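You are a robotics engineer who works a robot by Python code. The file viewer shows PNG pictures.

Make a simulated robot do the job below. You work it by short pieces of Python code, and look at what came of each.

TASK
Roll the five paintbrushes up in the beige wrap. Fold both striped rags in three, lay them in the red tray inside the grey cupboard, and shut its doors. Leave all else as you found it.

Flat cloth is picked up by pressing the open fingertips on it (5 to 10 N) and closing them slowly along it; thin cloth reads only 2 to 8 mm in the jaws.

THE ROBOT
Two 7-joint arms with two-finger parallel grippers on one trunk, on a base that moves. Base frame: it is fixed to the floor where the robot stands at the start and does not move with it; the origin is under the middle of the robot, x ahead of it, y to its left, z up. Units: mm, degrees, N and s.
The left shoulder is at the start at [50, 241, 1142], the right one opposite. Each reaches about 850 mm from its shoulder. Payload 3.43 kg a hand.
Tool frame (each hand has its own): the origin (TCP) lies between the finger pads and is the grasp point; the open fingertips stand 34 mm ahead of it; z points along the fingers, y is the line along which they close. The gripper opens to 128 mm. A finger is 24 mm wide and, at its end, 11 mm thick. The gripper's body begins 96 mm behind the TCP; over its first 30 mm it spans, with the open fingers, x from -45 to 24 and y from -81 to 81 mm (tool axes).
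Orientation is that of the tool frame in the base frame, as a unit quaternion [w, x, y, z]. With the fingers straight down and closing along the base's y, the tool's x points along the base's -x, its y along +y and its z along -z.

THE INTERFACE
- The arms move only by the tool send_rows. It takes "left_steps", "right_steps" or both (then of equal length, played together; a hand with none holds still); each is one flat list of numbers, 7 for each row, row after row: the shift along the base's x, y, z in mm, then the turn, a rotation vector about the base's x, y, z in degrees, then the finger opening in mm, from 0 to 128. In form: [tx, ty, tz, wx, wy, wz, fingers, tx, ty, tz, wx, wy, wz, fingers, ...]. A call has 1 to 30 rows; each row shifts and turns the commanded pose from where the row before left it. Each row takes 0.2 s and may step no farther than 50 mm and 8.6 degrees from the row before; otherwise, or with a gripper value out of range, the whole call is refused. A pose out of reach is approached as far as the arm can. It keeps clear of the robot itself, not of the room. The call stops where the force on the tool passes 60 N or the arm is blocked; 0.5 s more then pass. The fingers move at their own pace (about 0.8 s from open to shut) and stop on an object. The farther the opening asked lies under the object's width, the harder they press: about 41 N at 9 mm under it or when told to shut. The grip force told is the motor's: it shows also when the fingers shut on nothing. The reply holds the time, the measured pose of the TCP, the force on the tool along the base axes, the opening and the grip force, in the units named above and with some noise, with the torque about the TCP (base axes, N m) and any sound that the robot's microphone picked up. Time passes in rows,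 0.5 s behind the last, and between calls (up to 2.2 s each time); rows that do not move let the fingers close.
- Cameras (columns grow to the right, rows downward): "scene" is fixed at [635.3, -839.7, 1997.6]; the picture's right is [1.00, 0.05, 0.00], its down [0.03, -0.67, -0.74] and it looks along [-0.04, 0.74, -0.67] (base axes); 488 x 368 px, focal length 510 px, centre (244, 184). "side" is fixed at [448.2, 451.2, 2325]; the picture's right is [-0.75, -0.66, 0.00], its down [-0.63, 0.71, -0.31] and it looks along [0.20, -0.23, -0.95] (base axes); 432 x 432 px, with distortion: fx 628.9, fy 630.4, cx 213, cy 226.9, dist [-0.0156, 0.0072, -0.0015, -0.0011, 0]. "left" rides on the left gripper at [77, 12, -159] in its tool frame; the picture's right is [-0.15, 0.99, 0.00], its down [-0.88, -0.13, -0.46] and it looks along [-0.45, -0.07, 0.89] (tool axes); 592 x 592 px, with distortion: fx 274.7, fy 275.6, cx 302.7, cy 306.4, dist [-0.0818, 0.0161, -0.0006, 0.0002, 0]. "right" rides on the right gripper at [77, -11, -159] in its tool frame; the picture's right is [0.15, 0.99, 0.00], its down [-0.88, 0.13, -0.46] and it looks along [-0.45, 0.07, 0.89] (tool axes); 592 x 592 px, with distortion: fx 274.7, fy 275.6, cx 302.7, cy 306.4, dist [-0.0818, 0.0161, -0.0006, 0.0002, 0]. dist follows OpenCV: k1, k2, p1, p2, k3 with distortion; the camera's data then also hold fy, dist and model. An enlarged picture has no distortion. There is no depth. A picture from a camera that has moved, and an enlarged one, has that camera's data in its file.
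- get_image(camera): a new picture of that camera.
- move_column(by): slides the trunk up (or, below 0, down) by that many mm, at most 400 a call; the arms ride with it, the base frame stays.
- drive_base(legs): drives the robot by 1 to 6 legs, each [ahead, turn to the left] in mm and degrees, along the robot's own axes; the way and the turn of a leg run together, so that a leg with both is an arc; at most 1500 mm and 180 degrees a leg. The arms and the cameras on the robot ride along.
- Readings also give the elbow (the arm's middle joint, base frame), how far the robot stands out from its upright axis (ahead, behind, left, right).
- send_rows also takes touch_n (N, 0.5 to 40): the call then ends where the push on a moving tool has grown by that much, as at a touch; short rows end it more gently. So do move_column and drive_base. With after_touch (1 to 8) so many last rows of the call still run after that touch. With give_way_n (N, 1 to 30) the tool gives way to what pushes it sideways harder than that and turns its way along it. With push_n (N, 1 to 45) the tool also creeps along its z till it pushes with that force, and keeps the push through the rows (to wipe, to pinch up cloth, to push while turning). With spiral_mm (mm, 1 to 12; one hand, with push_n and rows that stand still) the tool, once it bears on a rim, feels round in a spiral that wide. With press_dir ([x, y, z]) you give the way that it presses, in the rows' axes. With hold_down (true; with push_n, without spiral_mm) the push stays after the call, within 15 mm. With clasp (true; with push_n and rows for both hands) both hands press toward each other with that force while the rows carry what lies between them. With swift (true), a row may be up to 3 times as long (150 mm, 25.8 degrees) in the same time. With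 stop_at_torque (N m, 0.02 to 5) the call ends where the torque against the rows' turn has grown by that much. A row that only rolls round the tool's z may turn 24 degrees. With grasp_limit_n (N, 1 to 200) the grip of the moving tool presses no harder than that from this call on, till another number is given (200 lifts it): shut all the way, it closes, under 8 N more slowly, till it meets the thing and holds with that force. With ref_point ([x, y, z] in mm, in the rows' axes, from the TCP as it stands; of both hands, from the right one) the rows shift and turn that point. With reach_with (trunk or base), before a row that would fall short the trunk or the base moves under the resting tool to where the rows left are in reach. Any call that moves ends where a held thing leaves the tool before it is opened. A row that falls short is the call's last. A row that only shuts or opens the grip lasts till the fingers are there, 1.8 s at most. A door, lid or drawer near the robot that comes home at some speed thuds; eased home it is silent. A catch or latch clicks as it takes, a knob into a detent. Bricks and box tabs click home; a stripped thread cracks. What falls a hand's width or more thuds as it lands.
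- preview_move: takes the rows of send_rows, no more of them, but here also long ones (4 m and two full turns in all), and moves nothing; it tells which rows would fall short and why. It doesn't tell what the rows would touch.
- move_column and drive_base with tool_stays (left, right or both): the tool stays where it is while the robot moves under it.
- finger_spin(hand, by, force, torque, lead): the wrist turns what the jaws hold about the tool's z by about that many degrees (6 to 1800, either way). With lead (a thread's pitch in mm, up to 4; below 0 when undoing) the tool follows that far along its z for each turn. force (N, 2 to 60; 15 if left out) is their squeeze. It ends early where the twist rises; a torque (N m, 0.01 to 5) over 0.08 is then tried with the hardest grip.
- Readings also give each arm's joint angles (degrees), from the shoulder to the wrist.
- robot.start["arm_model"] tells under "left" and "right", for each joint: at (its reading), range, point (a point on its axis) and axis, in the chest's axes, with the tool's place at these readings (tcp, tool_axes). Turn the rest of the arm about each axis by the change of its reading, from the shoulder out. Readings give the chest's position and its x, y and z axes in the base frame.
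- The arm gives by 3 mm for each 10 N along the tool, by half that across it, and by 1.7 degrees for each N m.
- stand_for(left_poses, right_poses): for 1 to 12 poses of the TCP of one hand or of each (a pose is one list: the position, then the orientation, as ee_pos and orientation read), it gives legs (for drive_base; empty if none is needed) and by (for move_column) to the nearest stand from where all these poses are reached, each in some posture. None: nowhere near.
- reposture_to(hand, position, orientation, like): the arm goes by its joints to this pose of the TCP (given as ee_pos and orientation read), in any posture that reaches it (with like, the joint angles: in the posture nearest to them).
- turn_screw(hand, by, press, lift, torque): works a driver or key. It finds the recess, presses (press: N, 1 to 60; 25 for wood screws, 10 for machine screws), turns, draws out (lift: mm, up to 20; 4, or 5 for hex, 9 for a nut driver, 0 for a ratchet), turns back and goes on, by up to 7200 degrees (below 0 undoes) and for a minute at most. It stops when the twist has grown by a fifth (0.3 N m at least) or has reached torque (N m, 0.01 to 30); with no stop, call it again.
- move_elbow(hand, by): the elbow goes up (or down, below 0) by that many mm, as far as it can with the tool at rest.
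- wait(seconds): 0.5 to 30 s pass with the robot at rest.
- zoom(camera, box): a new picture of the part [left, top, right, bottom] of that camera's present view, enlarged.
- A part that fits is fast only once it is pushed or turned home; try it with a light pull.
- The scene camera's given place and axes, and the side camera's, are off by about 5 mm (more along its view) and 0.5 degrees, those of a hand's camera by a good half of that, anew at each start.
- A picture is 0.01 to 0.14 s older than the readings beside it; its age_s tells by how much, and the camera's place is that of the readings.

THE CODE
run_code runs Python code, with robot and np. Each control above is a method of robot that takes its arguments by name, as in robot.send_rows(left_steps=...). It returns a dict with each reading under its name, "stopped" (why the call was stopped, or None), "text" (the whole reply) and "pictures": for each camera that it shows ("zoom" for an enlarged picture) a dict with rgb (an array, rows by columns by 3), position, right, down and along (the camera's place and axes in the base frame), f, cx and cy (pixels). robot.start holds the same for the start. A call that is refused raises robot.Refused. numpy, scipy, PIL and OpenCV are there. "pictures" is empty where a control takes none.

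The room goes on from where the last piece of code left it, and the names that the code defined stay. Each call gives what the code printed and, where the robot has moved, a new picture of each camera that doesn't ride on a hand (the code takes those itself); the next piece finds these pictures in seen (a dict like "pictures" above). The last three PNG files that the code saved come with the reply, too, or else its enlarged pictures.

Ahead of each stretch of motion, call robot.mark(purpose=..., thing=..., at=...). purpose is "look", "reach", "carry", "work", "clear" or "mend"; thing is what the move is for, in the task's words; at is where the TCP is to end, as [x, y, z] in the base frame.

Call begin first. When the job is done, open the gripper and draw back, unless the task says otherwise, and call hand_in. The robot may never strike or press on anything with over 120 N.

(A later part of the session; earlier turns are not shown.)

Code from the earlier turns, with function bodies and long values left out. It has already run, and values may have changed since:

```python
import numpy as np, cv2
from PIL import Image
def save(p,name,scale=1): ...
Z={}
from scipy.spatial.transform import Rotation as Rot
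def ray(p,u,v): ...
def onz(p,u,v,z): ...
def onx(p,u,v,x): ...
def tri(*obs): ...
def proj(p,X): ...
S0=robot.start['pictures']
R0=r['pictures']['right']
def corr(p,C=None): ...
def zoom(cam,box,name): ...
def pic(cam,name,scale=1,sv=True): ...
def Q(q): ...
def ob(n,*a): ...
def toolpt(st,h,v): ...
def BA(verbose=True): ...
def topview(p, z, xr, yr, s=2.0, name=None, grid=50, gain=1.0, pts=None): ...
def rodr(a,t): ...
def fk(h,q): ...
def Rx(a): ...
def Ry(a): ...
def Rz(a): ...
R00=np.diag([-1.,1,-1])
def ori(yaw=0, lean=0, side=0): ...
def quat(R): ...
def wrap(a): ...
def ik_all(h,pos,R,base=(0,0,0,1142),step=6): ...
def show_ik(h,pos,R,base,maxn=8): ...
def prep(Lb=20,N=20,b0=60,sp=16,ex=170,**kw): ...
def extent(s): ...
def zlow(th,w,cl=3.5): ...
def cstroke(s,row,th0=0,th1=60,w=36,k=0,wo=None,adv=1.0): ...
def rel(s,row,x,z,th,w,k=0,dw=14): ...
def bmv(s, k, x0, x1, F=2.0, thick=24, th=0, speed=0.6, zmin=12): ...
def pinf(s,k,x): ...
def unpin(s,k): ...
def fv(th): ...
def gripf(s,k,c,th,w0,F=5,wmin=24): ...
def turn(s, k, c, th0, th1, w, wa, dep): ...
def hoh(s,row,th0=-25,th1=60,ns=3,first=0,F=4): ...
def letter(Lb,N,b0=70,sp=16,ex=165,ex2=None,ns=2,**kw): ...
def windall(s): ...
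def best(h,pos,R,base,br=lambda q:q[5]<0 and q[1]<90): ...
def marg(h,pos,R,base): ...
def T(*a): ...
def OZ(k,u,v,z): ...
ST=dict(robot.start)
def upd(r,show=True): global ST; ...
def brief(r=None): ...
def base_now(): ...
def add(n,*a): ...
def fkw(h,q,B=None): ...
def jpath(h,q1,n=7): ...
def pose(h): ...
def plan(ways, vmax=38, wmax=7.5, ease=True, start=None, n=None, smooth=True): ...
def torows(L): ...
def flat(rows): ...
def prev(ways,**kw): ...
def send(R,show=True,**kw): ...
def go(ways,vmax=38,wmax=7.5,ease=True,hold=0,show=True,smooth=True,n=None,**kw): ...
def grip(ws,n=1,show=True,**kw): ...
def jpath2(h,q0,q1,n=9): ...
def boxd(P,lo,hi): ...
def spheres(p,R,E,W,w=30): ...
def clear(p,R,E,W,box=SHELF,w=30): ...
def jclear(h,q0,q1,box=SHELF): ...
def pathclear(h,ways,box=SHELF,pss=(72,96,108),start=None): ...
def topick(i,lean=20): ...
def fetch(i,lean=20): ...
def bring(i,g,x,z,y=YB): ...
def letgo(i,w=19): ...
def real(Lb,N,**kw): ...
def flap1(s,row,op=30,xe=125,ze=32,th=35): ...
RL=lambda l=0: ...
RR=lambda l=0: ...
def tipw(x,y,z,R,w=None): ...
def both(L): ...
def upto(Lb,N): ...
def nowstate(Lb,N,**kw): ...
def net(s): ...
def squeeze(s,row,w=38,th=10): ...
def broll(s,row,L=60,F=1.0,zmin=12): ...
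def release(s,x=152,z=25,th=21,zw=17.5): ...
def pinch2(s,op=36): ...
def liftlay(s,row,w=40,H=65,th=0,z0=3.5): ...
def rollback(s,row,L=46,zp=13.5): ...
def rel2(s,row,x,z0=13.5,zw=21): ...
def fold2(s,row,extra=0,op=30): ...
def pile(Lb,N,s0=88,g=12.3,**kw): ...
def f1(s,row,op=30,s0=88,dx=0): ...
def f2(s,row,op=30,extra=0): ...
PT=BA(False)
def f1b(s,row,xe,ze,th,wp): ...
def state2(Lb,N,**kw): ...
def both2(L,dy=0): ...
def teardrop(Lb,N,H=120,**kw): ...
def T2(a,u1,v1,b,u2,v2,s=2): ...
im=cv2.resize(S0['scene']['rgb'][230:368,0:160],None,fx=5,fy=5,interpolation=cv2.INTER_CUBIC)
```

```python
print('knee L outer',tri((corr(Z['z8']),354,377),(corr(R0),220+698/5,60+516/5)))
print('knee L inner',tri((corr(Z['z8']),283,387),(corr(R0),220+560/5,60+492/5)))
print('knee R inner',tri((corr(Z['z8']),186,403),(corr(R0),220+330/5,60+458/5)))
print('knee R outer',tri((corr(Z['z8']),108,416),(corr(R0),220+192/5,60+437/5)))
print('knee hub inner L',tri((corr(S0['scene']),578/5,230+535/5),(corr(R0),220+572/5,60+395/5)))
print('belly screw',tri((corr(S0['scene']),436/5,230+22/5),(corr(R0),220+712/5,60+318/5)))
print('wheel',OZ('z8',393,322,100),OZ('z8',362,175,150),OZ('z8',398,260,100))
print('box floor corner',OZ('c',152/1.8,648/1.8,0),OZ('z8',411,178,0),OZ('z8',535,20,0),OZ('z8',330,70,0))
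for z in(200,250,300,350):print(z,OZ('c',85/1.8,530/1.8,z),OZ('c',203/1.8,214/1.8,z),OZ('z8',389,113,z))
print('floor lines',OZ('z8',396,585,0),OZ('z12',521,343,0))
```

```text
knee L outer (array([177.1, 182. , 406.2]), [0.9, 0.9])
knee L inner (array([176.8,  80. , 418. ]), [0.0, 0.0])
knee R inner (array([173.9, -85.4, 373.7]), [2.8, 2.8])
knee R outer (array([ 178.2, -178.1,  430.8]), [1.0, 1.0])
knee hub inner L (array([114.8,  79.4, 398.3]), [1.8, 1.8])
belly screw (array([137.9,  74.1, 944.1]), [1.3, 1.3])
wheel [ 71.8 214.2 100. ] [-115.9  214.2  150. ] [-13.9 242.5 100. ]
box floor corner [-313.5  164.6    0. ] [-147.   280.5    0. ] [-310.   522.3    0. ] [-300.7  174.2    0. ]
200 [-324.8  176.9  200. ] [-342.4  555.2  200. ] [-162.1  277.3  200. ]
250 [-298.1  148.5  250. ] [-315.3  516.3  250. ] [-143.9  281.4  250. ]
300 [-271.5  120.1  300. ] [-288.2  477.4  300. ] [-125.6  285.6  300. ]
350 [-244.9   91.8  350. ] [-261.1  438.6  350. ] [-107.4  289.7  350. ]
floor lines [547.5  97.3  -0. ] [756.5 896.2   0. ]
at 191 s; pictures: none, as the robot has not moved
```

```python
def aim(az,lean,roll=0):
    # fingers point along azimuth az, lean from vertical; roll 0 = closing line level, camera below/behind
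    return Rz(az)@Ry(-lean)@Rz(roll)@R00
HINGE={'right':np.array([540,-322.,0]),'left':np.array([540,570.,0])}
HAND0={'right':np.array([498,77.5,700.]),'left':np.array([498,170.5,700.])}
SG={'right':1,'left':-1}
def handle(h,a): return HINGE[h]+Rz(SG[h]*a)@(HAND0[h]-HINGE[h])
def doorpose(h,a,lean=50,back=0):
    az=np.interp(a,[0,20,45,80],[25,50,76,95]);R=aim(SG[h]*az,lean);return handle(h,a)-R[:,2]*(12+back),R
Bd=(0,124,0,1200)
for a in(0,10,20,30,45,60,80):
    p,R=doorpose('right',a);s=[x for x in ik_all('right',p,R,Bd) if x['q'][5]<0 and x['q'][1]<90]
    b=max(s,key=lambda x:x['m']) if s else None
    print(a,np.round(p),None if b is None else (b['ps'],np.round(b['q']).astype(int).tolist(),int(b['m']),np.round(b['W']).tolist(),np.round(b['E']).tolist(),[min(x['ps'] for x in s),max(x['ps'] for x in s)]))
```

```text
0 [490.  74. 708.] (np.int64(60), [29, 29, -76, 92, -10, -41, 65], 52, [326.0, -3.0, 859.0], [189.0, -252.0, 957.0], [np.int64(-30), np.int64(126)])
10 [422.  59. 708.] (np.int64(24), [-7, 21, -33, 102, 17, -35, -5], 42, [279.0, -52.0, 859.0], [32.0, -217.0, 906.0], [np.int64(-30), np.int64(126)])
20 [358.  32. 708.] (np.int64(18), [-21, 15, -14, 108, 45, -44, -49], 36, [242.0, -106.0, 859.0], [-41.0, -195.0, 913.0], [np.int64(-30), np.int64(126)])
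30 [299.  -5. 708.] (np.int64(24), [-30, 12, 0, 111, 59, -58, -74], 33, [210.0, -162.0, 859.0], [-82.0, -181.0, 926.0], [np.int64(-18), np.int64(138)])
45 [226. -78. 708.] (np.int64(102), [-30, 59, -24, 108, 105, -32, -95], 35, [182.0, -254.0, 859.0], [-17.0, -379.0, 1047.0], [np.int64(-108), np.int64(150)])
60 [ 172. -168.  708.] (np.int64(66), [-39, 25, 23, 100, 84, -87, -112], 27, [154.0, -348.0, 859.0], [-109.0, -253.0, 971.0], [np.int64(-102), np.int64(144)])
80 [ 140. -303.  708.] (np.int64(96), [-38, 51, 14, 74, 106, -87, -135], 27, [156.0, -483.0, 859.0], [-53.0, -362.0, 1039.0], [np.int64(-108), np.int64(156)])
at 191 s; pictures: none, as the robot has not moved
```

```python
robot.mark(purpose='reach',thing='cupboard doors',at=[480,110,907])
th=69.;Rr=246/(2*np.sin(np.radians(th)));L=Rr*np.radians(th);print(L,2*Rr*(1-np.cos(np.radians(th))))
r=upd(robot.drive_base(legs=[[-L,-th-0.25],[-L,th-0.25]]))
pic('left','l26');pic('right','r26');
```

```text
158.664523604601 169.07111581599682
STOPPED: stopped in leg 2: the robot was blocked (base on something outside, behind, 0.24 m up); the commanded pose is now the measured one
left [459.4, -202.7, 906.6] F [-1.0, 1.5, -0.6] w 25.8 g 0.1 q [91, 9, -106, 101, 60, -76, 8] E [531.0, 104.0, 1199.0]
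right [376.3, -315.2, 908.5] F [0.9, -1.6, 0.1] w 25.8 g 0.0 q [63, 43, -75, 120, 45, -88, -18] E [38.0, -415.0, 1091.0]
base [76.7, 92.8, -36.1] chest [79.9, 95.6, 1196.5] t 202.7
at 203 s; pictures: scene, side, l26.png, r26.png
```

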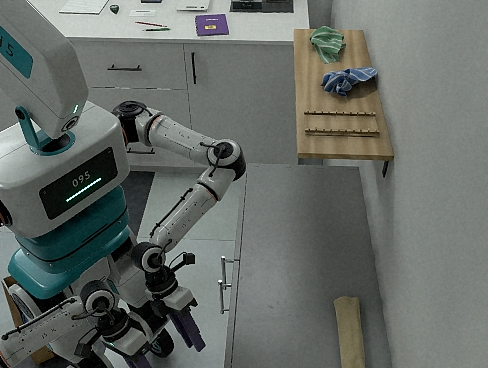

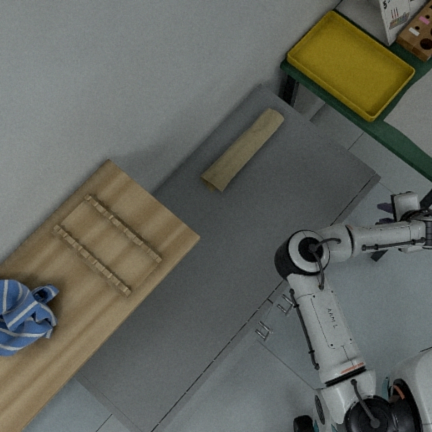

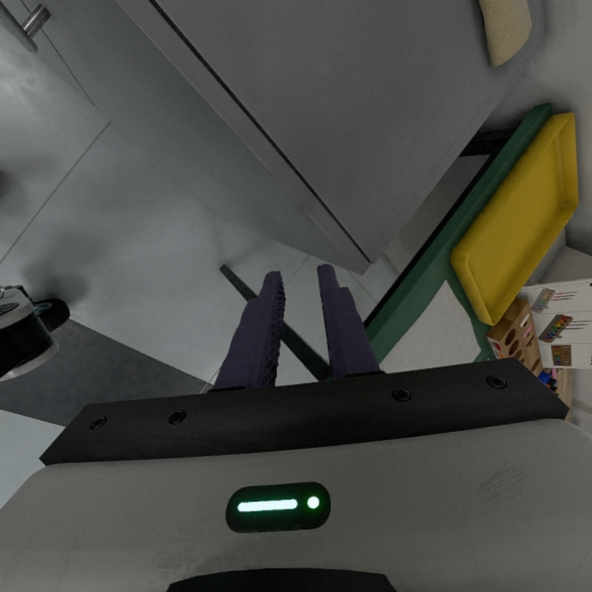

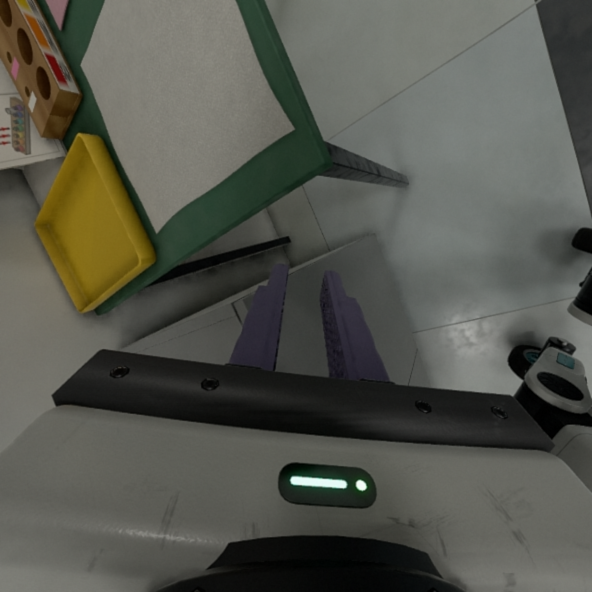

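```python
Z['box0']=Z['c']
print(r['text'])
zoom('scene',[0,230,210,368],'c');save(Z['c'],'c.png',1.8);zoom('side',[270,300,432,432],'d');zoom('right',[460,200,592,440],'b');
```

```text
t: 202.7
left_ee_pos: [459.4, -202.7, 906.6]
left_orientation: [0.215, 0.867, 0.437, 0.107]
left_wrist_force: [-1.0, 1.5, -0.6]
left_moment: [-0.55, -0.2, -0.02]
left_width: 25.8
left_grip_force: 0.1
left_joint angles: [91.4, 9.3, -106.2, 100.6, 59.8, -76.1, 8.4]
left_elbow: [531.0, 104.0, 1199.0]
right_ee_pos: [376.3, -315.2, 908.5]
right_orientation: [0.108, -0.439, 0.866, -0.214]
right_wrist_force: [0.9, -1.6, 0.1]
right_moment: [0.16, 0.15, 0.14]
right_width: 25.8
right_grip_force: 0.0
right_joint angles: [62.9, 42.8, -74.7, 119.5, 44.6, -87.9, -17.7]
right_elbow: [38.0, -415.0, 1091.0]
trunk travel left (down, up): [-368.0, 33.0]
robot x, y, heading: [76.7, 92.8, -36.1]
stands out: [520.0, 280.0, 330.0, 500.0]
chest position: [79.9, 95.6, 1196.5]
chest axes: [[0.8083, -0.5888, 0.0002], [0.5888, 0.8083, 0.0], [-0.0001, 0.0002, 1.0]]
stops so far: 1
stopped in leg 2: the robot was blocked (base on something outside, behind, 0.24 m up); the commanded pose is now the measured one
at 203 s; pictures: c.png, d.png, b.png
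```

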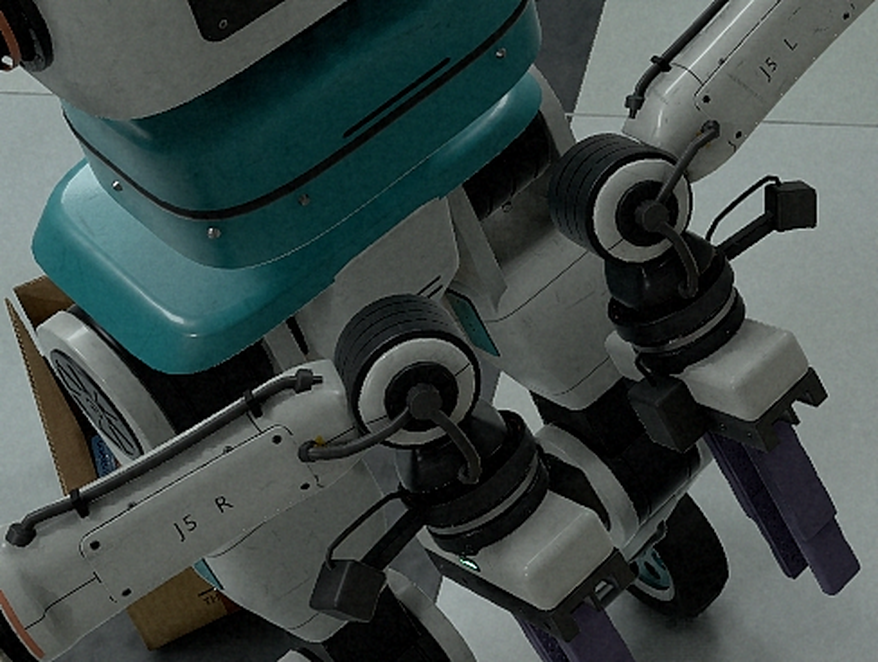

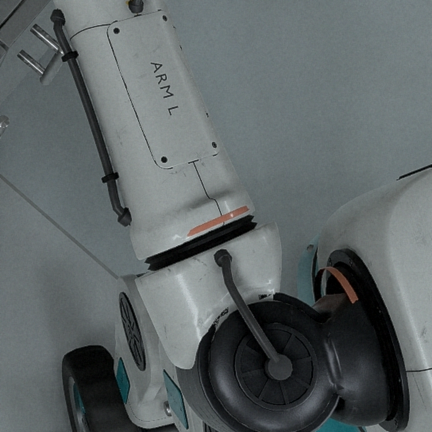

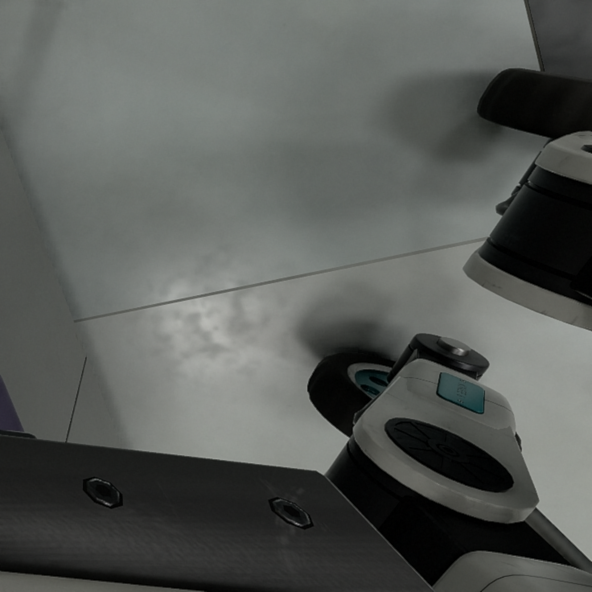

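```python
def simdrive(legs,b=None):
    x,y,h=(b or ST['robot x, y, heading'])[:3];P=[(x,y,h)]
    for L,t in legs:
        for i in range(40):
            hm=np.radians(h+t/80);x+=L/40*np.cos(hm);y+=L/40*np.sin(hm);h+=t/40;P.append((x,y,h))
    return np.array(P)
def segd(P,a,b):
    a=np.array(a,float);b=np.array(b,float);t=np.clip((P-a)@(b-a)/((b-a)@(b-a)),0,1);return np.linalg.norm(P-a-t[:,None]*(b-a),axis=1)
DOOR={'left':0,'right':0}
def room(P):
    P=P[:,:2];o={}
    o['box']=min(segd(P,(-143,281),(-313,160)).min(),segd(P,(-143,281),(-312,522)).min())
    o['cupboard']=segd(P,(555,-322),(555,572)).min();o['leg']=segd(P,(401,-429),(401,-1300)).min()
    for h in DOOR:
        e=HINGE[h]+Rz(SG[h]*DOOR[h])@np.array([-4,SG[h]*446,0]);o[h]=segd(P,HINGE[h][:2],e[:2]).min()
    return {k:int(v) for k,v in o.items()}
legs=[[45,96],[-122,-35]];P=simdrive(legs);print(P[-1],room(P[3:]),np.linalg.norm(P[-1,:2]-HINGE['left'][:2]))
robot.mark(purpose='mend',thing='cupboard doors',at=[470,210,907])
r=upd(robot.drive_base(legs=legs))
pic('left','l26');pic('right','r26');
```

```text
[27.1 20.  24.9] {'box': 292, 'cupboard': 439, 'leg': 579, 'left': 420, 'right': 420} 752.0368655286062
left [475.3, 194.6, 906.9] F [-1.4, -0.1, -0.1] w 25.8 g 0.1 q [91, 9, -106, 101, 60, -76, 8] E [248.0, 414.0, 1198.0]
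right [529.4, 65.4, 908.3] F [1.8, 0.0, -0.2] w 25.8 g 0.0 q [63, 43, -75, 119, 45, -88, -18] E [440.0, -276.0, 1091.0]
base [21.4, 22.3, 23.2] chest [24.2, 22.3, 1196.5] t 209.0
at 209 s; pictures: scene, side, l26.png, r26.png
```

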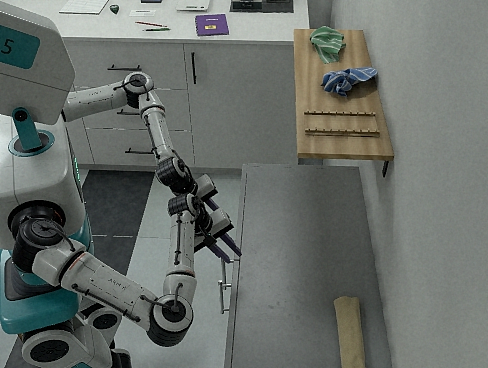

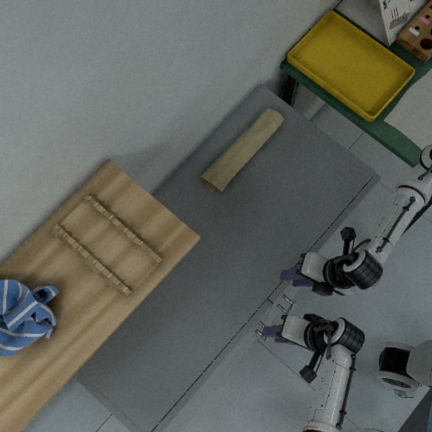

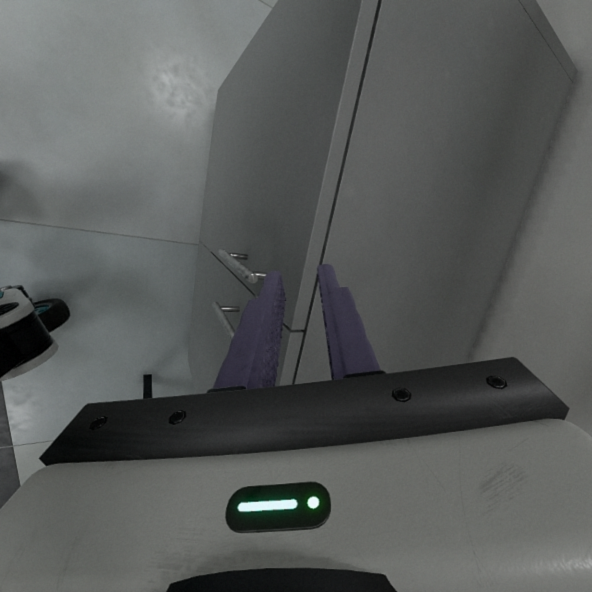

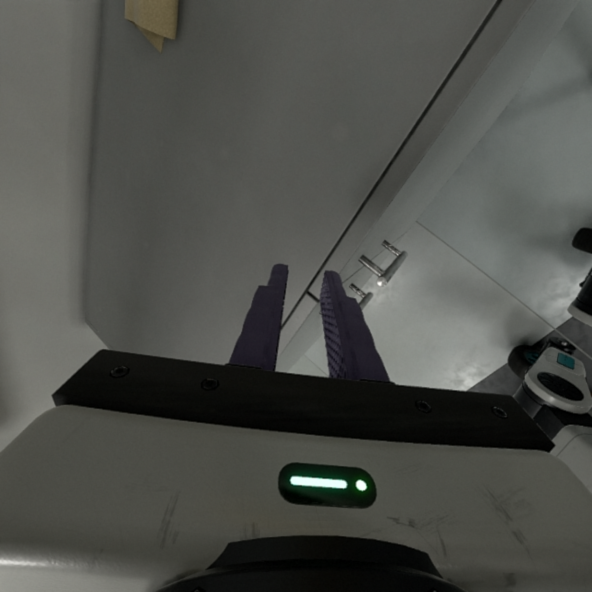

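```python
zoom('left',[200,225,300,325],'a')
print(proj(corr(Z['a']),[PT['hL'],PT['pL1'],PT['pL2']]),PT['hL'],PT['pL1'],PT['pL2'],PT['hR'],PT['gap'],PT['cL'],PT['cR'])
B=base_now()
def doorpose(h,a,lean=50,back=0):
    az=np.interp(a,[0,20,45,95],[10,32,58,95]);R=aim(SG[h]*az,lean);return handle(h,a)-R[:,2]*(12+back),R
def ikinfo(h,p,R,B=None):
    s=[x for x in ik_all(h,p,R,B or base_now()) if x['q'][5]<0 and x['q'][1]<90]
    b=max(s,key=lambda x:x['m']) if s else None
    return None if b is None else (int(b['ps']),np.round(b['q']).astype(int).tolist(),'m',int(b['m']),'W',np.round(b['W']).astype(int).tolist(),'E',np.round(b['E']).astype(int).tolist())
for a in(0,15,30,45,60,80,95):
    p,R=doorpose('left',a);print(a,np.round(p),ikinfo('left',p,R))
```

```text
[[323.4 318.1]
 [453.2 308.2]
 [282.2 191.8]] [498.5 170.7 752.7] [535.3 170.8 732.7] [535.8 170.7 603.1] [498.2  77.6 752.8] [537.4 124.1 796.3] [536.2 570.  796.4] [ 537.8 -324.3  796.2]
0 [489. 172. 708.] (66, [41, 18, -91, 84, -6, -41, 71], 'm', 40, 'W', [311, 203, 859], 'E', [123, 411, 969])
15 [388. 199. 708.] (30, [0, 23, -42, 100, 27, -35, -12], 'm', 43, 'W', [226, 280, 859], 'E', [-56, 373, 907])
30 [297. 251. 708.] (24, [-18, 17, -9, 105, 59, -59, -68], 'm', 38, 'W', [164, 373, 859], 'E', [-127, 314, 907])
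45 [223. 325. 708.] (54, [-18, 33, -5, 98, 83, -68, -89], 'm', 45, 'W', [127, 478, 859], 'E', [-150, 396, 943])
60 [170. 415. 708.] (90, [-7, 58, -24, 83, 113, -67, -112], 'm', 47, 'W', [105, 584, 859], 'E', [-132, 500, 1024])
80 [138. 551. 708.] (114, [39, 55, -77, 34, 134, -90, -147], 'm', 24, 'W', [119, 731, 859], 'E', [-10, 536, 1049])
95 [146. 656. 708.] None
at 209 s; pictures: a.png
```

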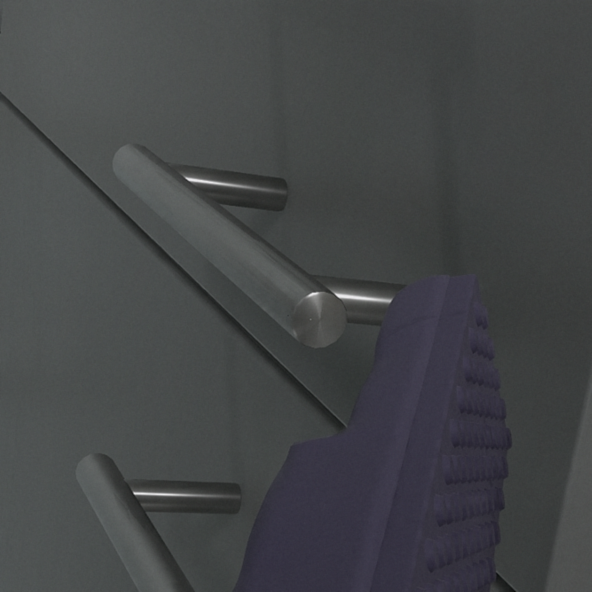

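```python
HAND0={'right':np.array([498.2,77.6,700.]),'left':np.array([498.5,170.7,700.])}
def doorpose(h,a,lean=46,back=0):
    az=np.interp(a,[0,30,60,90],[8,27,40,44]);R=aim(SG[h]*az,lean);return handle(h,a)-R[:,2]*(10+back),R
for a in(0,30,60,88):
    p,R=doorpose('left',a);print(a,np.round(p),ikinfo('left',p,R))
pr,Rr_=np.array([425,-60,760.]),aim(45,48);print(ikinfo('right',pr,Rr_))
p0,R0_=doorpose('left',0);p1,_=doorpose('left',0,back=70)
W={'left':[([440,190,830],aim(-25,38),40),(p1,R0_),(p0,)],'right':[([450,-20,860],aim(70,36),60),(pr,Rr_),(pr,)]}
t=prev(W)
if 'every' in t:
    robot.mark(purpose='reach',thing='cupboard doors',at=list(p0))
    r=go(W,vmax=[35,30,15])
    zoom('left',[200,180,400,380],'a')
```

```text
0 [491. 172. 707.] (66, [43, 16, -91, 83, 1, -45, 67], 'm', 39, 'W', [323, 195, 871], 'E', [135, 406, 973])
30 [298. 248. 707.] (12, [-24, 11, -10, 112, 39, -52, -49], 'm', 32, 'W', [147, 325, 871], 'E', [-147, 275, 910])
60 [168. 411. 707.] (48, [-28, 21, 22, 101, 75, -76, -89], 'm', 38, 'W', [38, 520, 871], 'E', [-182, 325, 934])
88 [134. 603. 707.] (90, [-5, 59, -11, 54, 120, -73, -117], 'm', 41, 'W', [12, 720, 871], 'E', [-128, 506, 1031])
(12, [-36, -4, 15, 126, 38, -54, -47], 'm', 17, 'W', [301, -184, 918], 'E', [4, -229, 934])
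preview 14 rows: every row is in reach
left [491.4, 172.2, 706.9] F [-2.4, -0.2, 0.5] w 40.8 g 0.1 q [46, 17, -95, 84, 1, -45, 72] E [147.0, 412.0, 983.0]
right [425.3, -59.8, 759.6] F [2.1, -0.8, -0.7] w 59.8 g 0.0 q [-6, 69, -55, 126, -25, -37, 78] E [272.0, -442.0, 1068.0]
base [21.2, 22.2, 23.2] chest [24.1, 22.5, 1196.4] t 212.8
at 213 s; pictures: scene, side, a.png
```

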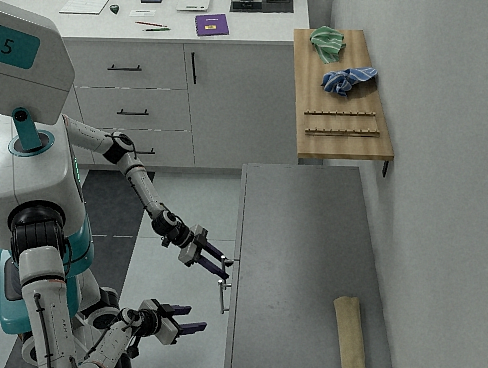

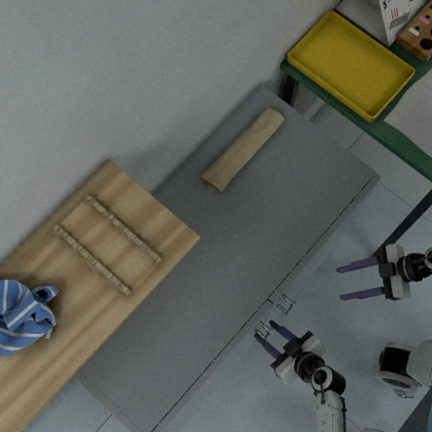

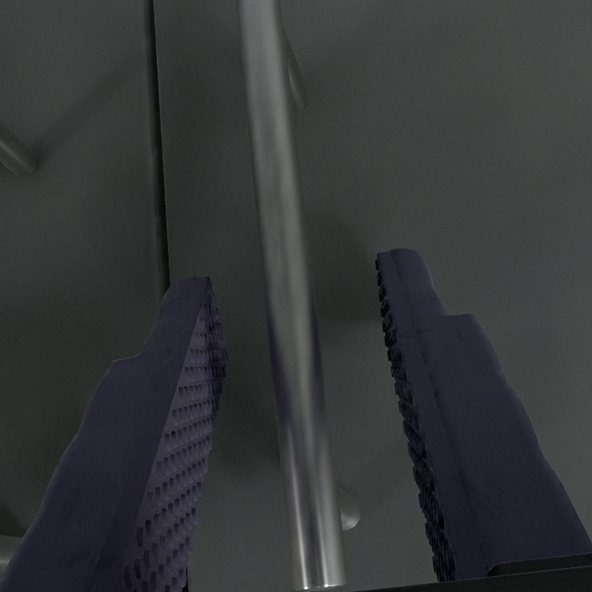

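```python
r=grip({'left':3},show=False);print(ST['left_width'],ST['left_grip_force'])
def doorgo(h,angs,w=3,vmax=24,**kw):
    W=[(*doorpose(h,a),w) for a in angs];return go({h:W},vmax=vmax,**kw)
robot.mark(purpose='work',thing='cupboard doors',at=list(doorpose('left',88)[0]))
r=doorgo('left',[2,7,15,25,35,45],vmax=[6,16,26,26,26,26],give_way_n=12)
print(doorpose('left',45)[0],ST['left_moment'],np.degrees(Rot.from_matrix(pose('left')[1]@doorpose('left',45)[1].T).as_rotvec()))
pic('right','r27',1.5);
```

```text
11.6 34.3
left [219.1, 319.2, 707.0] F [-5.7, -5.6, 0.9] w 11.6 g 34.1 q [22, 70, -86, 112, -30, -5, 70] E [-91.0, 545.1, 1082.0]
right [424.9, -59.8, 759.7] F [2.1, -1.0, -0.7] w 59.8 g 0.1 q [-6, 69, -55, 126, -25, -37, 78] E [272.0, -442.0, 1068.0]
base [21.2, 22.2, 23.2] chest [23.7, 22.3, 1196.4] t 217.3
[222.3 321.  706.9] [0.04, -0.19, -0.01] [-0.2 -0.2 -0.4]
at 217 s; pictures: scene, side, r27.png
```

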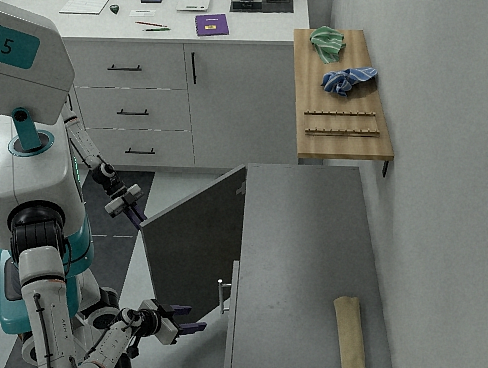

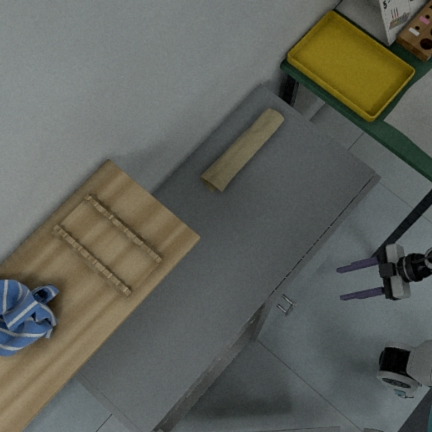

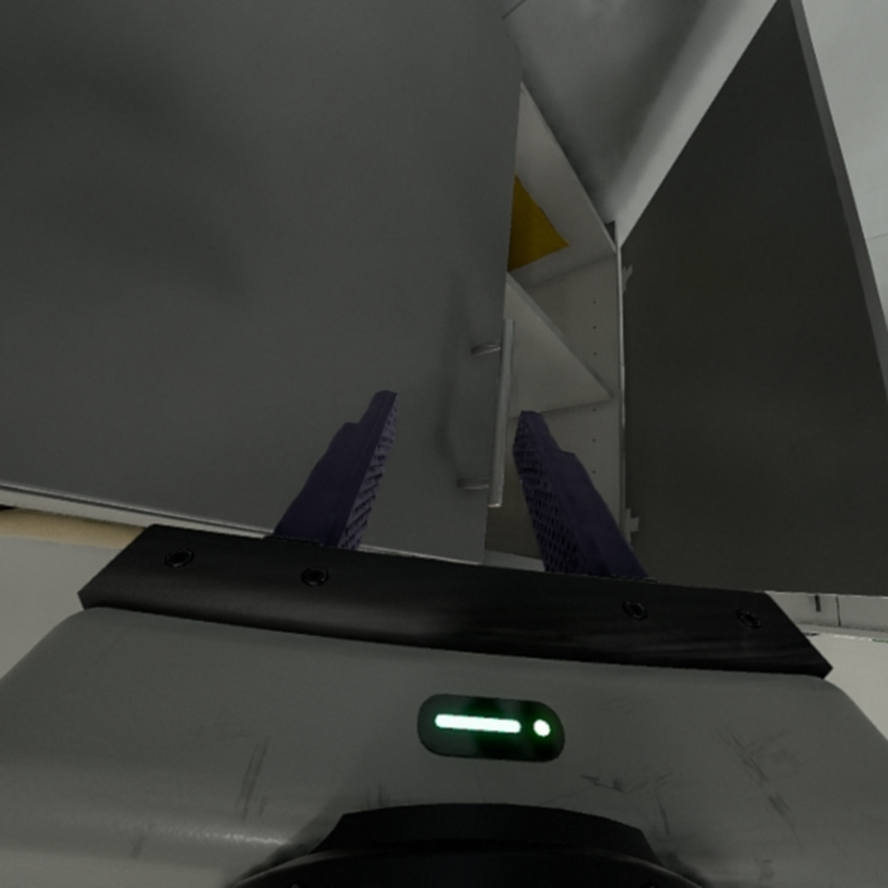

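```python
zoom('right',[280,90,460,390],'a');save(Z['a'],'a.png',1.5)
c=corr(Z['r27']);print(c['position'])
print('shelf front left',onx(c,611/1.5,397/1.5,560),onx(c,508/1.5,273/1.5,560),'bottom',onx(c,614/1.5,250/1.5,556))
for z in(450,470):print(z,onz(c,611/1.5,397/1.5,z),onz(c,508/1.5,273/1.5,z),onz(c,515/1.5,417/1.5,z))
print('yellow',onz(c,569/1.5,245/1.5,120))
```

```text
[ 314.7 -186.4  809.5]
shelf front left [560.  503.7 468.9] [560.  151.5 451.2] bottom [556.  522.4 118.3]
450 [573.6 542.  450. ] [560.8 152.6 450. ] [798.5 553.5 450. ]
470 [559.2 501.5 470. ] [547.1 133.8 470. ] [771.6 512.3 470. ]
yellow [629.8 459.1 120. ]
at 217 s; pictures: a.png
```

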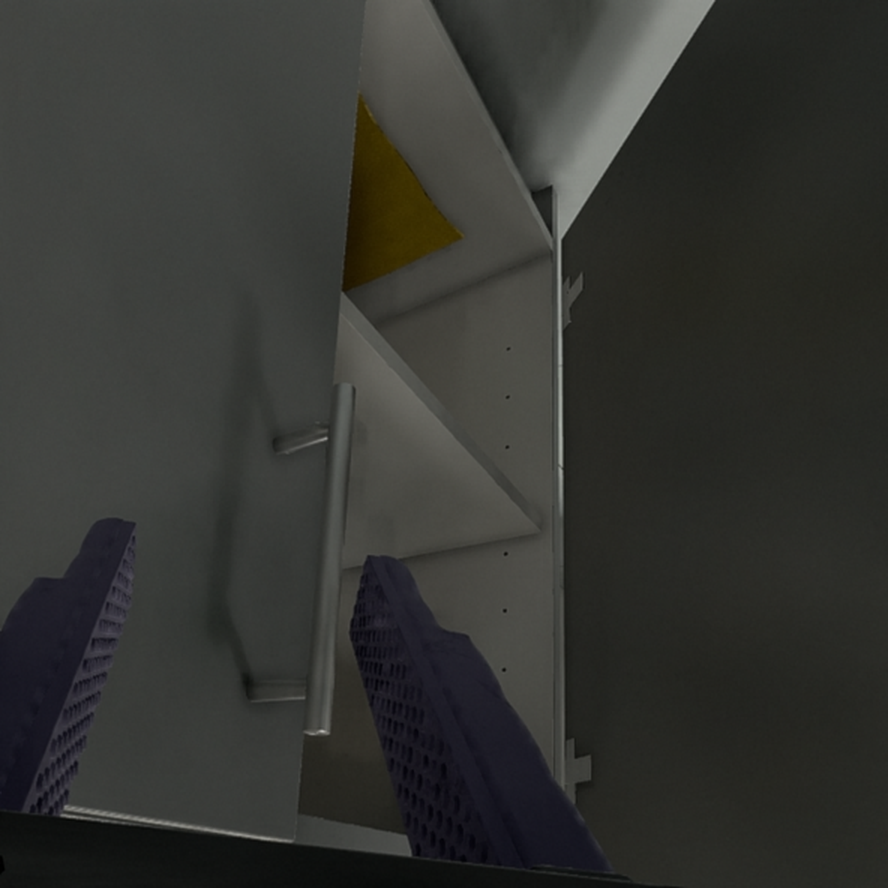

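```python
W={'right':[([420,70,750],aim(25,50),40),([480,205,715],aim(-3,52))]}
print(ikinfo('right',[480,205,715],aim(-3,52)));t=prev(W)
if 'every' in t:
    robot.mark(purpose='look',thing='red tray',at=[480,205,715])
    r=go(W,vmax=35)
    pic('right','r28',1.5)
```

```text
(54, [39, -3, -89, 65, -10, -89, 110], 'm', 19, 'W', [294, 215, 860], 'E', [326, -68, 957])
preview 9 rows: every row is in reach
left [218.7, 319.5, 707.0] F [-4.9, -5.1, 2.1] w 11.6 g 34.4 q [23, 70, -87, 112, -30, -6, 70] E [-91.0, 545.1, 1082.0]
right [480.0, 204.6, 715.1] F [1.6, -0.1, 2.2] w 39.8 g 0.1 q [20, -9, -60, 65, -39, -81, 92] E [244.0, -77.0, 914.0]
base [21.2, 22.2, 23.2] chest [23.8, 22.0, 1196.1] t 219.7
at 220 s; pictures: scene, side, r28.png
```

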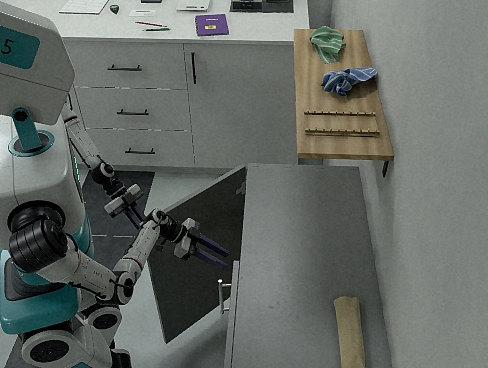

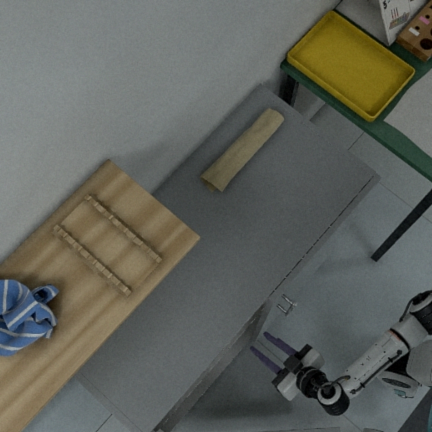

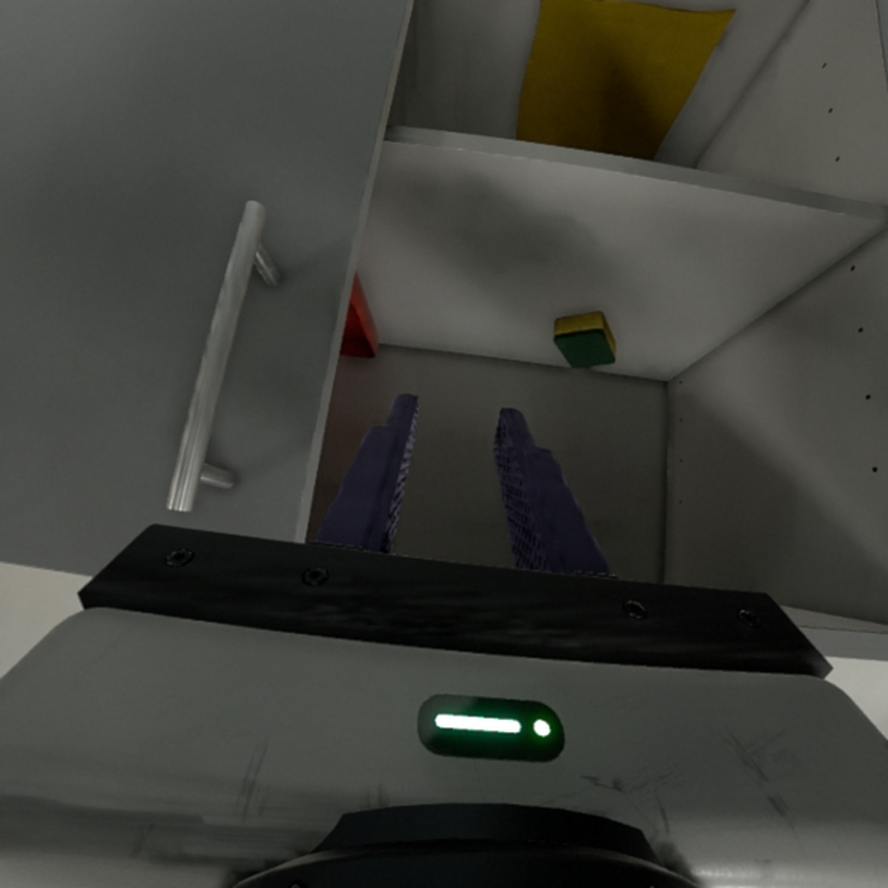

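```python
zoom('right',[190,160,290,260],'a')
c=corr(Z['r28']);print(c['position'])
ca=corr(Z['r27'])
print('shelf front-left corner',tri((ca,611/1.5,397/1.5),(c,884/1.5,221/1.5)))
for z in(445,):
    print('shelf',onz(c,384/1.5,141/1.5,z),onz(c,884/1.5,221/1.5,z),'back',onz(c,668/1.5,382/1.5,z),onz(c,380/1.5,345/1.5,z),'sponge',onz(c,556/1.5,320/1.5,z),onz(c,603/1.5,313/1.5,z))
for z in(470,485):print(z,onz(c,376/1.5,357/1.5,z),onz(c,356/1.5,275/1.5,z),onz(c,340/1.5,355/1.5,z))
```

```text
[309.1 201.7 751.7]
shelf front-left corner (array([576.5, 550.8, 445.3]), [0.5, 0.5])
shelf [575.5 117.3 445. ] [576.1 550.7 445. ] back [952.8 559.8 445. ] [954.6  61.5 445. ] sponge [810.6 322.4 445. ] [778.7 375.6 445. ]
470 [948.8  59.6 470. ] [727.3  69.6 470. ] [957.5  -3.4 470. ]
485 [914.7  67.1 485. ] [705.   76.6 485. ] [923.    7.5 485. ]
at 220 s; pictures: a.png
```

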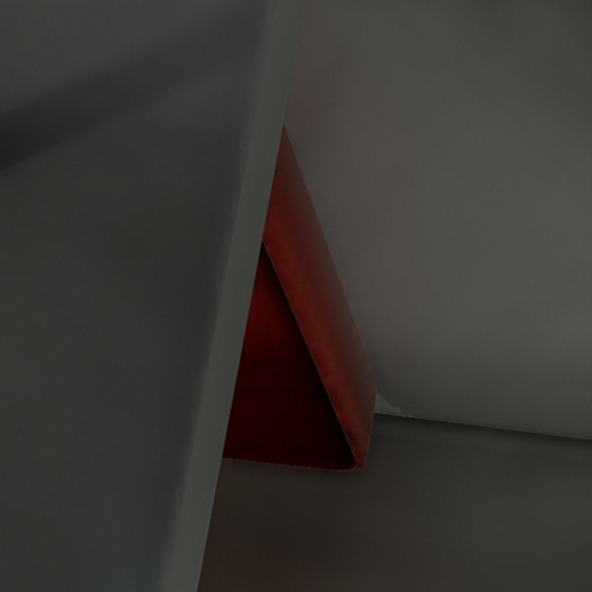

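```python
brief()
pic('scene','c_scene',2); pic('side','c_side',2); pic('right','c_right',1)
```

```text
left [218.7, 319.5, 707.0] F [-4.9, -5.1, 2.1] w 11.6 g 34.4 q [23, 70, -87, 112, -30, -6, 70] E [-91.0, 545.1, 1082.0]
right [480.0, 204.6, 715.1] F [1.6, -0.1, 2.2] w 39.8 g 0.1 q [20, -9, -60, 65, -39, -81, 92] E [244.0, -77.0, 914.0]
base [21.2, 22.2, 23.2] chest [23.8, 22.0, 1196.1] t 219.7
at 220 s; pictures: c_scene.png, c_side.png, c_right.png
```

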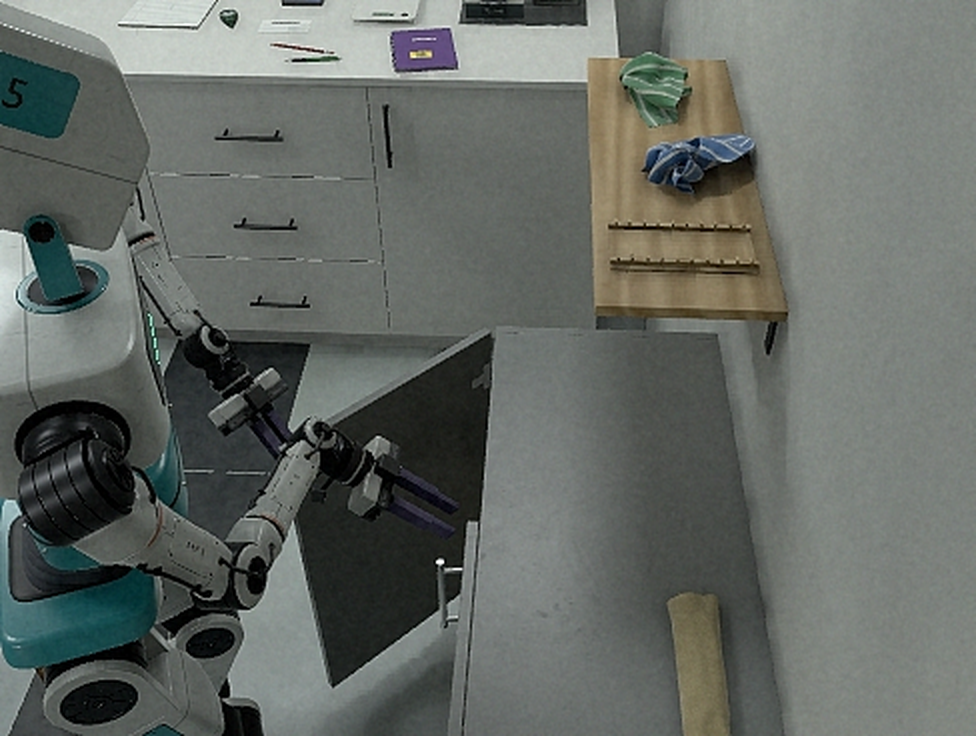

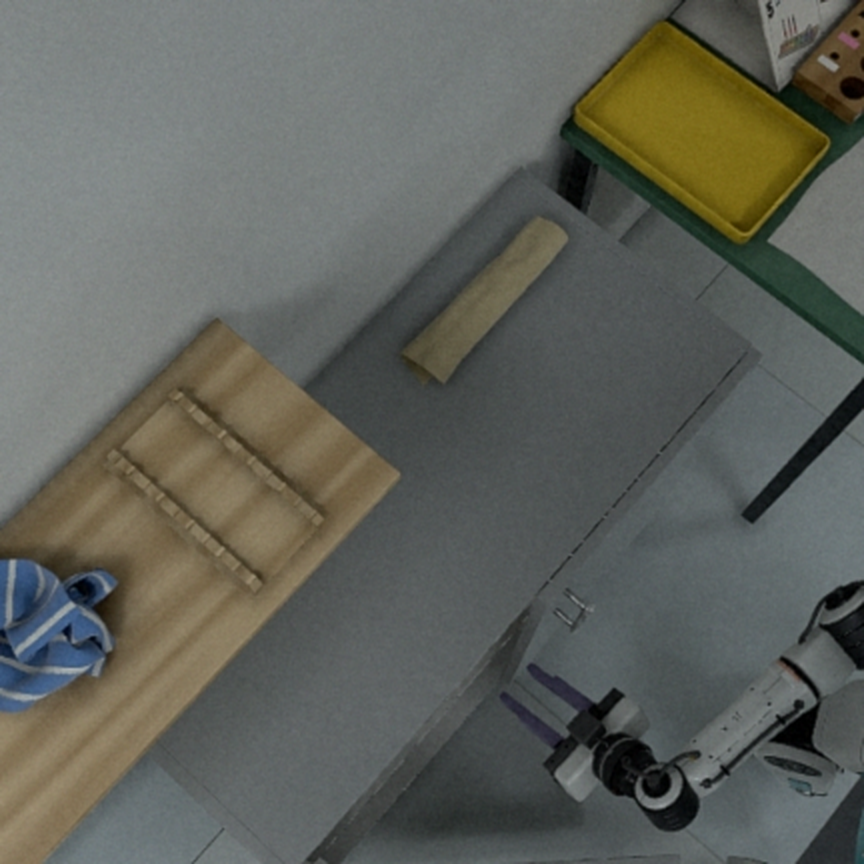

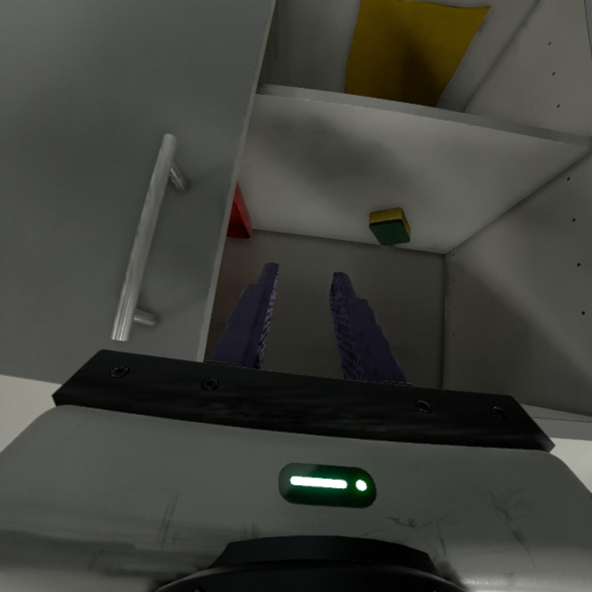

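```python
print(HINGE,HAND0,SG,DOOR)
for a in [45,35,25,15,7,0]:
    d=doorpose('left',a); print(a,np.round(d[0],1),np.round(d[1][:,2],2), len(d))
print(pose('left')[0],np.round(pose('left')[1],2))
for a in [0,30,60,90]:
    d=doorpose('right',a); print(a,np.round(d[0],1),np.round(d[1][:,2],2),np.round(d[1][:,0],2))
print(room((155,315)))
print(simdrive([[0,25],[330,35]]))
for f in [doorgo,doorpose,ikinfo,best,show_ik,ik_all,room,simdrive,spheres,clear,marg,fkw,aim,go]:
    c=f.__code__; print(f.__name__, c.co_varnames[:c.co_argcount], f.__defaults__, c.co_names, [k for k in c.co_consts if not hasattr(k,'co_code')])
```

```text
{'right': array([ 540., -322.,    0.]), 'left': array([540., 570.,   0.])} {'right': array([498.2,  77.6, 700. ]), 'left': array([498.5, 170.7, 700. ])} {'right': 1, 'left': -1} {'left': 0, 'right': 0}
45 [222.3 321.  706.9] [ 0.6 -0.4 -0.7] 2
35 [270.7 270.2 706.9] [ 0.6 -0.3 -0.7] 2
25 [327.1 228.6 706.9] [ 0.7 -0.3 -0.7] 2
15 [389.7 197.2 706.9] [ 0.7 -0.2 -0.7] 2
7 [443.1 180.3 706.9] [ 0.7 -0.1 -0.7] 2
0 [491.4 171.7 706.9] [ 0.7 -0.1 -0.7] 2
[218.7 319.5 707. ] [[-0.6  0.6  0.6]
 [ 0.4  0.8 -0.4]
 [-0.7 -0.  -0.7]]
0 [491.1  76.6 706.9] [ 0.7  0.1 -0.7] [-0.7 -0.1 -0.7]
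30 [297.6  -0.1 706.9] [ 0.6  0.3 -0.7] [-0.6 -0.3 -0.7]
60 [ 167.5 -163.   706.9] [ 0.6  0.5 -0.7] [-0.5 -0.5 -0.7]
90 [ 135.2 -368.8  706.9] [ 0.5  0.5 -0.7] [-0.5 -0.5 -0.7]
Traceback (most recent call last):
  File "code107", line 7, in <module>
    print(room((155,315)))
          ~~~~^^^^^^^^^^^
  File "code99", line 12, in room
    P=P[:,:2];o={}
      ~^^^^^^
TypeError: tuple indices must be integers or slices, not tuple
at 220 s; pictures: none, as the robot has not moved
```

```python
print(room(np.array([[155,315,0.]])))
P=simdrive([[0,25],[330,35]]); print(type(P),np.round(P[-1],1),room(P))
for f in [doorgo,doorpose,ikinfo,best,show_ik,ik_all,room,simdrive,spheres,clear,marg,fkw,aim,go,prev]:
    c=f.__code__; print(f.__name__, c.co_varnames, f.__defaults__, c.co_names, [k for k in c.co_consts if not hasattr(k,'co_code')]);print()
```

```text
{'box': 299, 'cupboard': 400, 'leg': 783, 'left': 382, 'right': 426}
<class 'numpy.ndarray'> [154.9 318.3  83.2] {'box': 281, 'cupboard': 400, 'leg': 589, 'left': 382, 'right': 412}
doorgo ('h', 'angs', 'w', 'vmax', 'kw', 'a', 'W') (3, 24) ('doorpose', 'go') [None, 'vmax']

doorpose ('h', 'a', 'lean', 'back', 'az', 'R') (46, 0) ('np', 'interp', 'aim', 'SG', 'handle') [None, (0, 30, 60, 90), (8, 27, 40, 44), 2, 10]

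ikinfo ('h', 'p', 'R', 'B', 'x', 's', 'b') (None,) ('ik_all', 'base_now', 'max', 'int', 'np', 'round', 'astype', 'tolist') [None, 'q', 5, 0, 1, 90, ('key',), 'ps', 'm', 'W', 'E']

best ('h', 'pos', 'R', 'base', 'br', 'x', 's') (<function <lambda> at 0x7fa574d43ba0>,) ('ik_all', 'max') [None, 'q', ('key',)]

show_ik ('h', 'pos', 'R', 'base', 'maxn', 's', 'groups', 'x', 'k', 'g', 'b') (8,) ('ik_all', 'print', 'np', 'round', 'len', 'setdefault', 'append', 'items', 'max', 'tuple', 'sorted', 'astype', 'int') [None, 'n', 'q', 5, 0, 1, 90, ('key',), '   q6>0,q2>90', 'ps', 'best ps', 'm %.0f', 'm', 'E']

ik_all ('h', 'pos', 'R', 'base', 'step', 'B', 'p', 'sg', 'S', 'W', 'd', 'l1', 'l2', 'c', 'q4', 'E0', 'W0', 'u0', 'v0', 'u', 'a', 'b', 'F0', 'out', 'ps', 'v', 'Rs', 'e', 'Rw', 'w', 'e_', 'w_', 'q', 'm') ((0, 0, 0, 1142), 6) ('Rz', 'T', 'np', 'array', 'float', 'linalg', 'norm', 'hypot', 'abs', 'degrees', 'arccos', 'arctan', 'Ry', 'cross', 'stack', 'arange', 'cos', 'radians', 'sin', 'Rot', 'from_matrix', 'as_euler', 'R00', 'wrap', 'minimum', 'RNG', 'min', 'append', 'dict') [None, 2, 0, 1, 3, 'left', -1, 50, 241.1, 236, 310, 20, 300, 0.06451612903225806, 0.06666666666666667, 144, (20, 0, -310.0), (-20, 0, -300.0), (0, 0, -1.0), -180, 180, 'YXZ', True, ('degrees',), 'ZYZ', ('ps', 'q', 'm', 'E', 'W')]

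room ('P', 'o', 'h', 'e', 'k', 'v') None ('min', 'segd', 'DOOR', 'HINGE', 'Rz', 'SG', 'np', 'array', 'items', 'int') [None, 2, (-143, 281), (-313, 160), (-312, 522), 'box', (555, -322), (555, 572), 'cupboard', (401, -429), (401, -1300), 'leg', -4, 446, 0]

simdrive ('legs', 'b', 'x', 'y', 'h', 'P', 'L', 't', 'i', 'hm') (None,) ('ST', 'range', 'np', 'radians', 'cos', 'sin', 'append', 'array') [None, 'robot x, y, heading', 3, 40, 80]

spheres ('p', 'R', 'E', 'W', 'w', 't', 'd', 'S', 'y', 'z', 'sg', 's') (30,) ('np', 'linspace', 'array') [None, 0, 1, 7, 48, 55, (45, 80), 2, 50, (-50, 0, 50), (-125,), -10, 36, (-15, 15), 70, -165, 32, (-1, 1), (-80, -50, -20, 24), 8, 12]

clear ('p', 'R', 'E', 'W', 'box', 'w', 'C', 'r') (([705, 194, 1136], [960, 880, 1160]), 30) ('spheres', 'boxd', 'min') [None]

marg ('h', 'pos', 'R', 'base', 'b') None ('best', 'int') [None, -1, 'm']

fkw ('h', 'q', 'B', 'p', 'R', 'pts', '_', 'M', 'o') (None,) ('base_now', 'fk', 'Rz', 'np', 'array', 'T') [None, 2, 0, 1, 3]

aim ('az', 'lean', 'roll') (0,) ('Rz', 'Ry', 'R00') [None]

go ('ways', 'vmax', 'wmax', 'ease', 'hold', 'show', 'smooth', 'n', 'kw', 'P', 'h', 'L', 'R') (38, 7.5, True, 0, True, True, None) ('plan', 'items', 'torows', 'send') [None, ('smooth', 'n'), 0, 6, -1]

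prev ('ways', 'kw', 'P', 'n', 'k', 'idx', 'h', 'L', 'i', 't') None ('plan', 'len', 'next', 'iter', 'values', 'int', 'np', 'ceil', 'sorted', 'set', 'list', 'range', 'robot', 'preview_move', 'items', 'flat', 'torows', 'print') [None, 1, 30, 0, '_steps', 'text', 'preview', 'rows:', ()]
at 220 s; pictures: none, as the robot has not moved
```

```python
robot.mark(purpose='clear',thing='grey cupboard',at=[384,14,900])
r=go({'right':[((384,14,900),aim(33,46),40)]})
if r['stopped'] is None:
    robot.mark(purpose='work',thing='left door of the grey cupboard',at=[491,172,707])
    r=doorgo('left',[35,25,15,7,2],give_way_n=12)
    print(r['stopped']); print(r['text'][-400:])
```

```text
left [218.9, 319.3, 707.0] F [-5.3, -4.2, 1.6] w 11.6 g 34.0 q [22, 70, -87, 112, -30, -6, 70] E [-91.0, 545.1, 1082.0]
right [397.3, 41.1, 874.7] F [2.5, -0.1, -0.6] w 39.8 g 0.1 q [6, 37, -59, 144, -17, -90, 60] E [268.0, -324.0, 942.0]
base [21.2, 22.2, 23.2] chest [23.8, 22.2, 1196.6] t 222.3
left [481.9, 172.5, 707.2] F [1.7, -6.7, 0.5] w 11.6 g 34.2 q [40, 18, -88, 86, 1, -45, 64] E [125.0, 413.0, 968.0]
right [398.0, 40.7, 874.3] F [2.4, -0.1, -0.5] w 39.8 g 0.0 q [6, 37, -59, 144, -17, -90, 60] E [268.0, -325.0, 942.0]
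base [21.2, 22.2, 23.2] chest [24.5, 22.1, 1196.6] t 225.6
None
.8, 143.7, -16.7, -90.1, 59.6]
right_elbow: [268.0, -325.0, 942.0]
left joints allow a turn about the tool's z of: [300.0, -130.0]
trunk travel left (down, up): [-368.0, 33.0]
robot x, y, heading: [21.2, 22.2, 23.2]
stands out: [520.0, 280.0, 380.0, 480.0]
chest position: [24.5, 22.1, 1196.6]
chest axes: [[0.9207, 0.3903, -0.0002], [-0.3903, 0.9207, 0.0005], [0.0004, -0.0004, 1.0]]
stops so far: 1
at 226 s; pictures: scene, side
```

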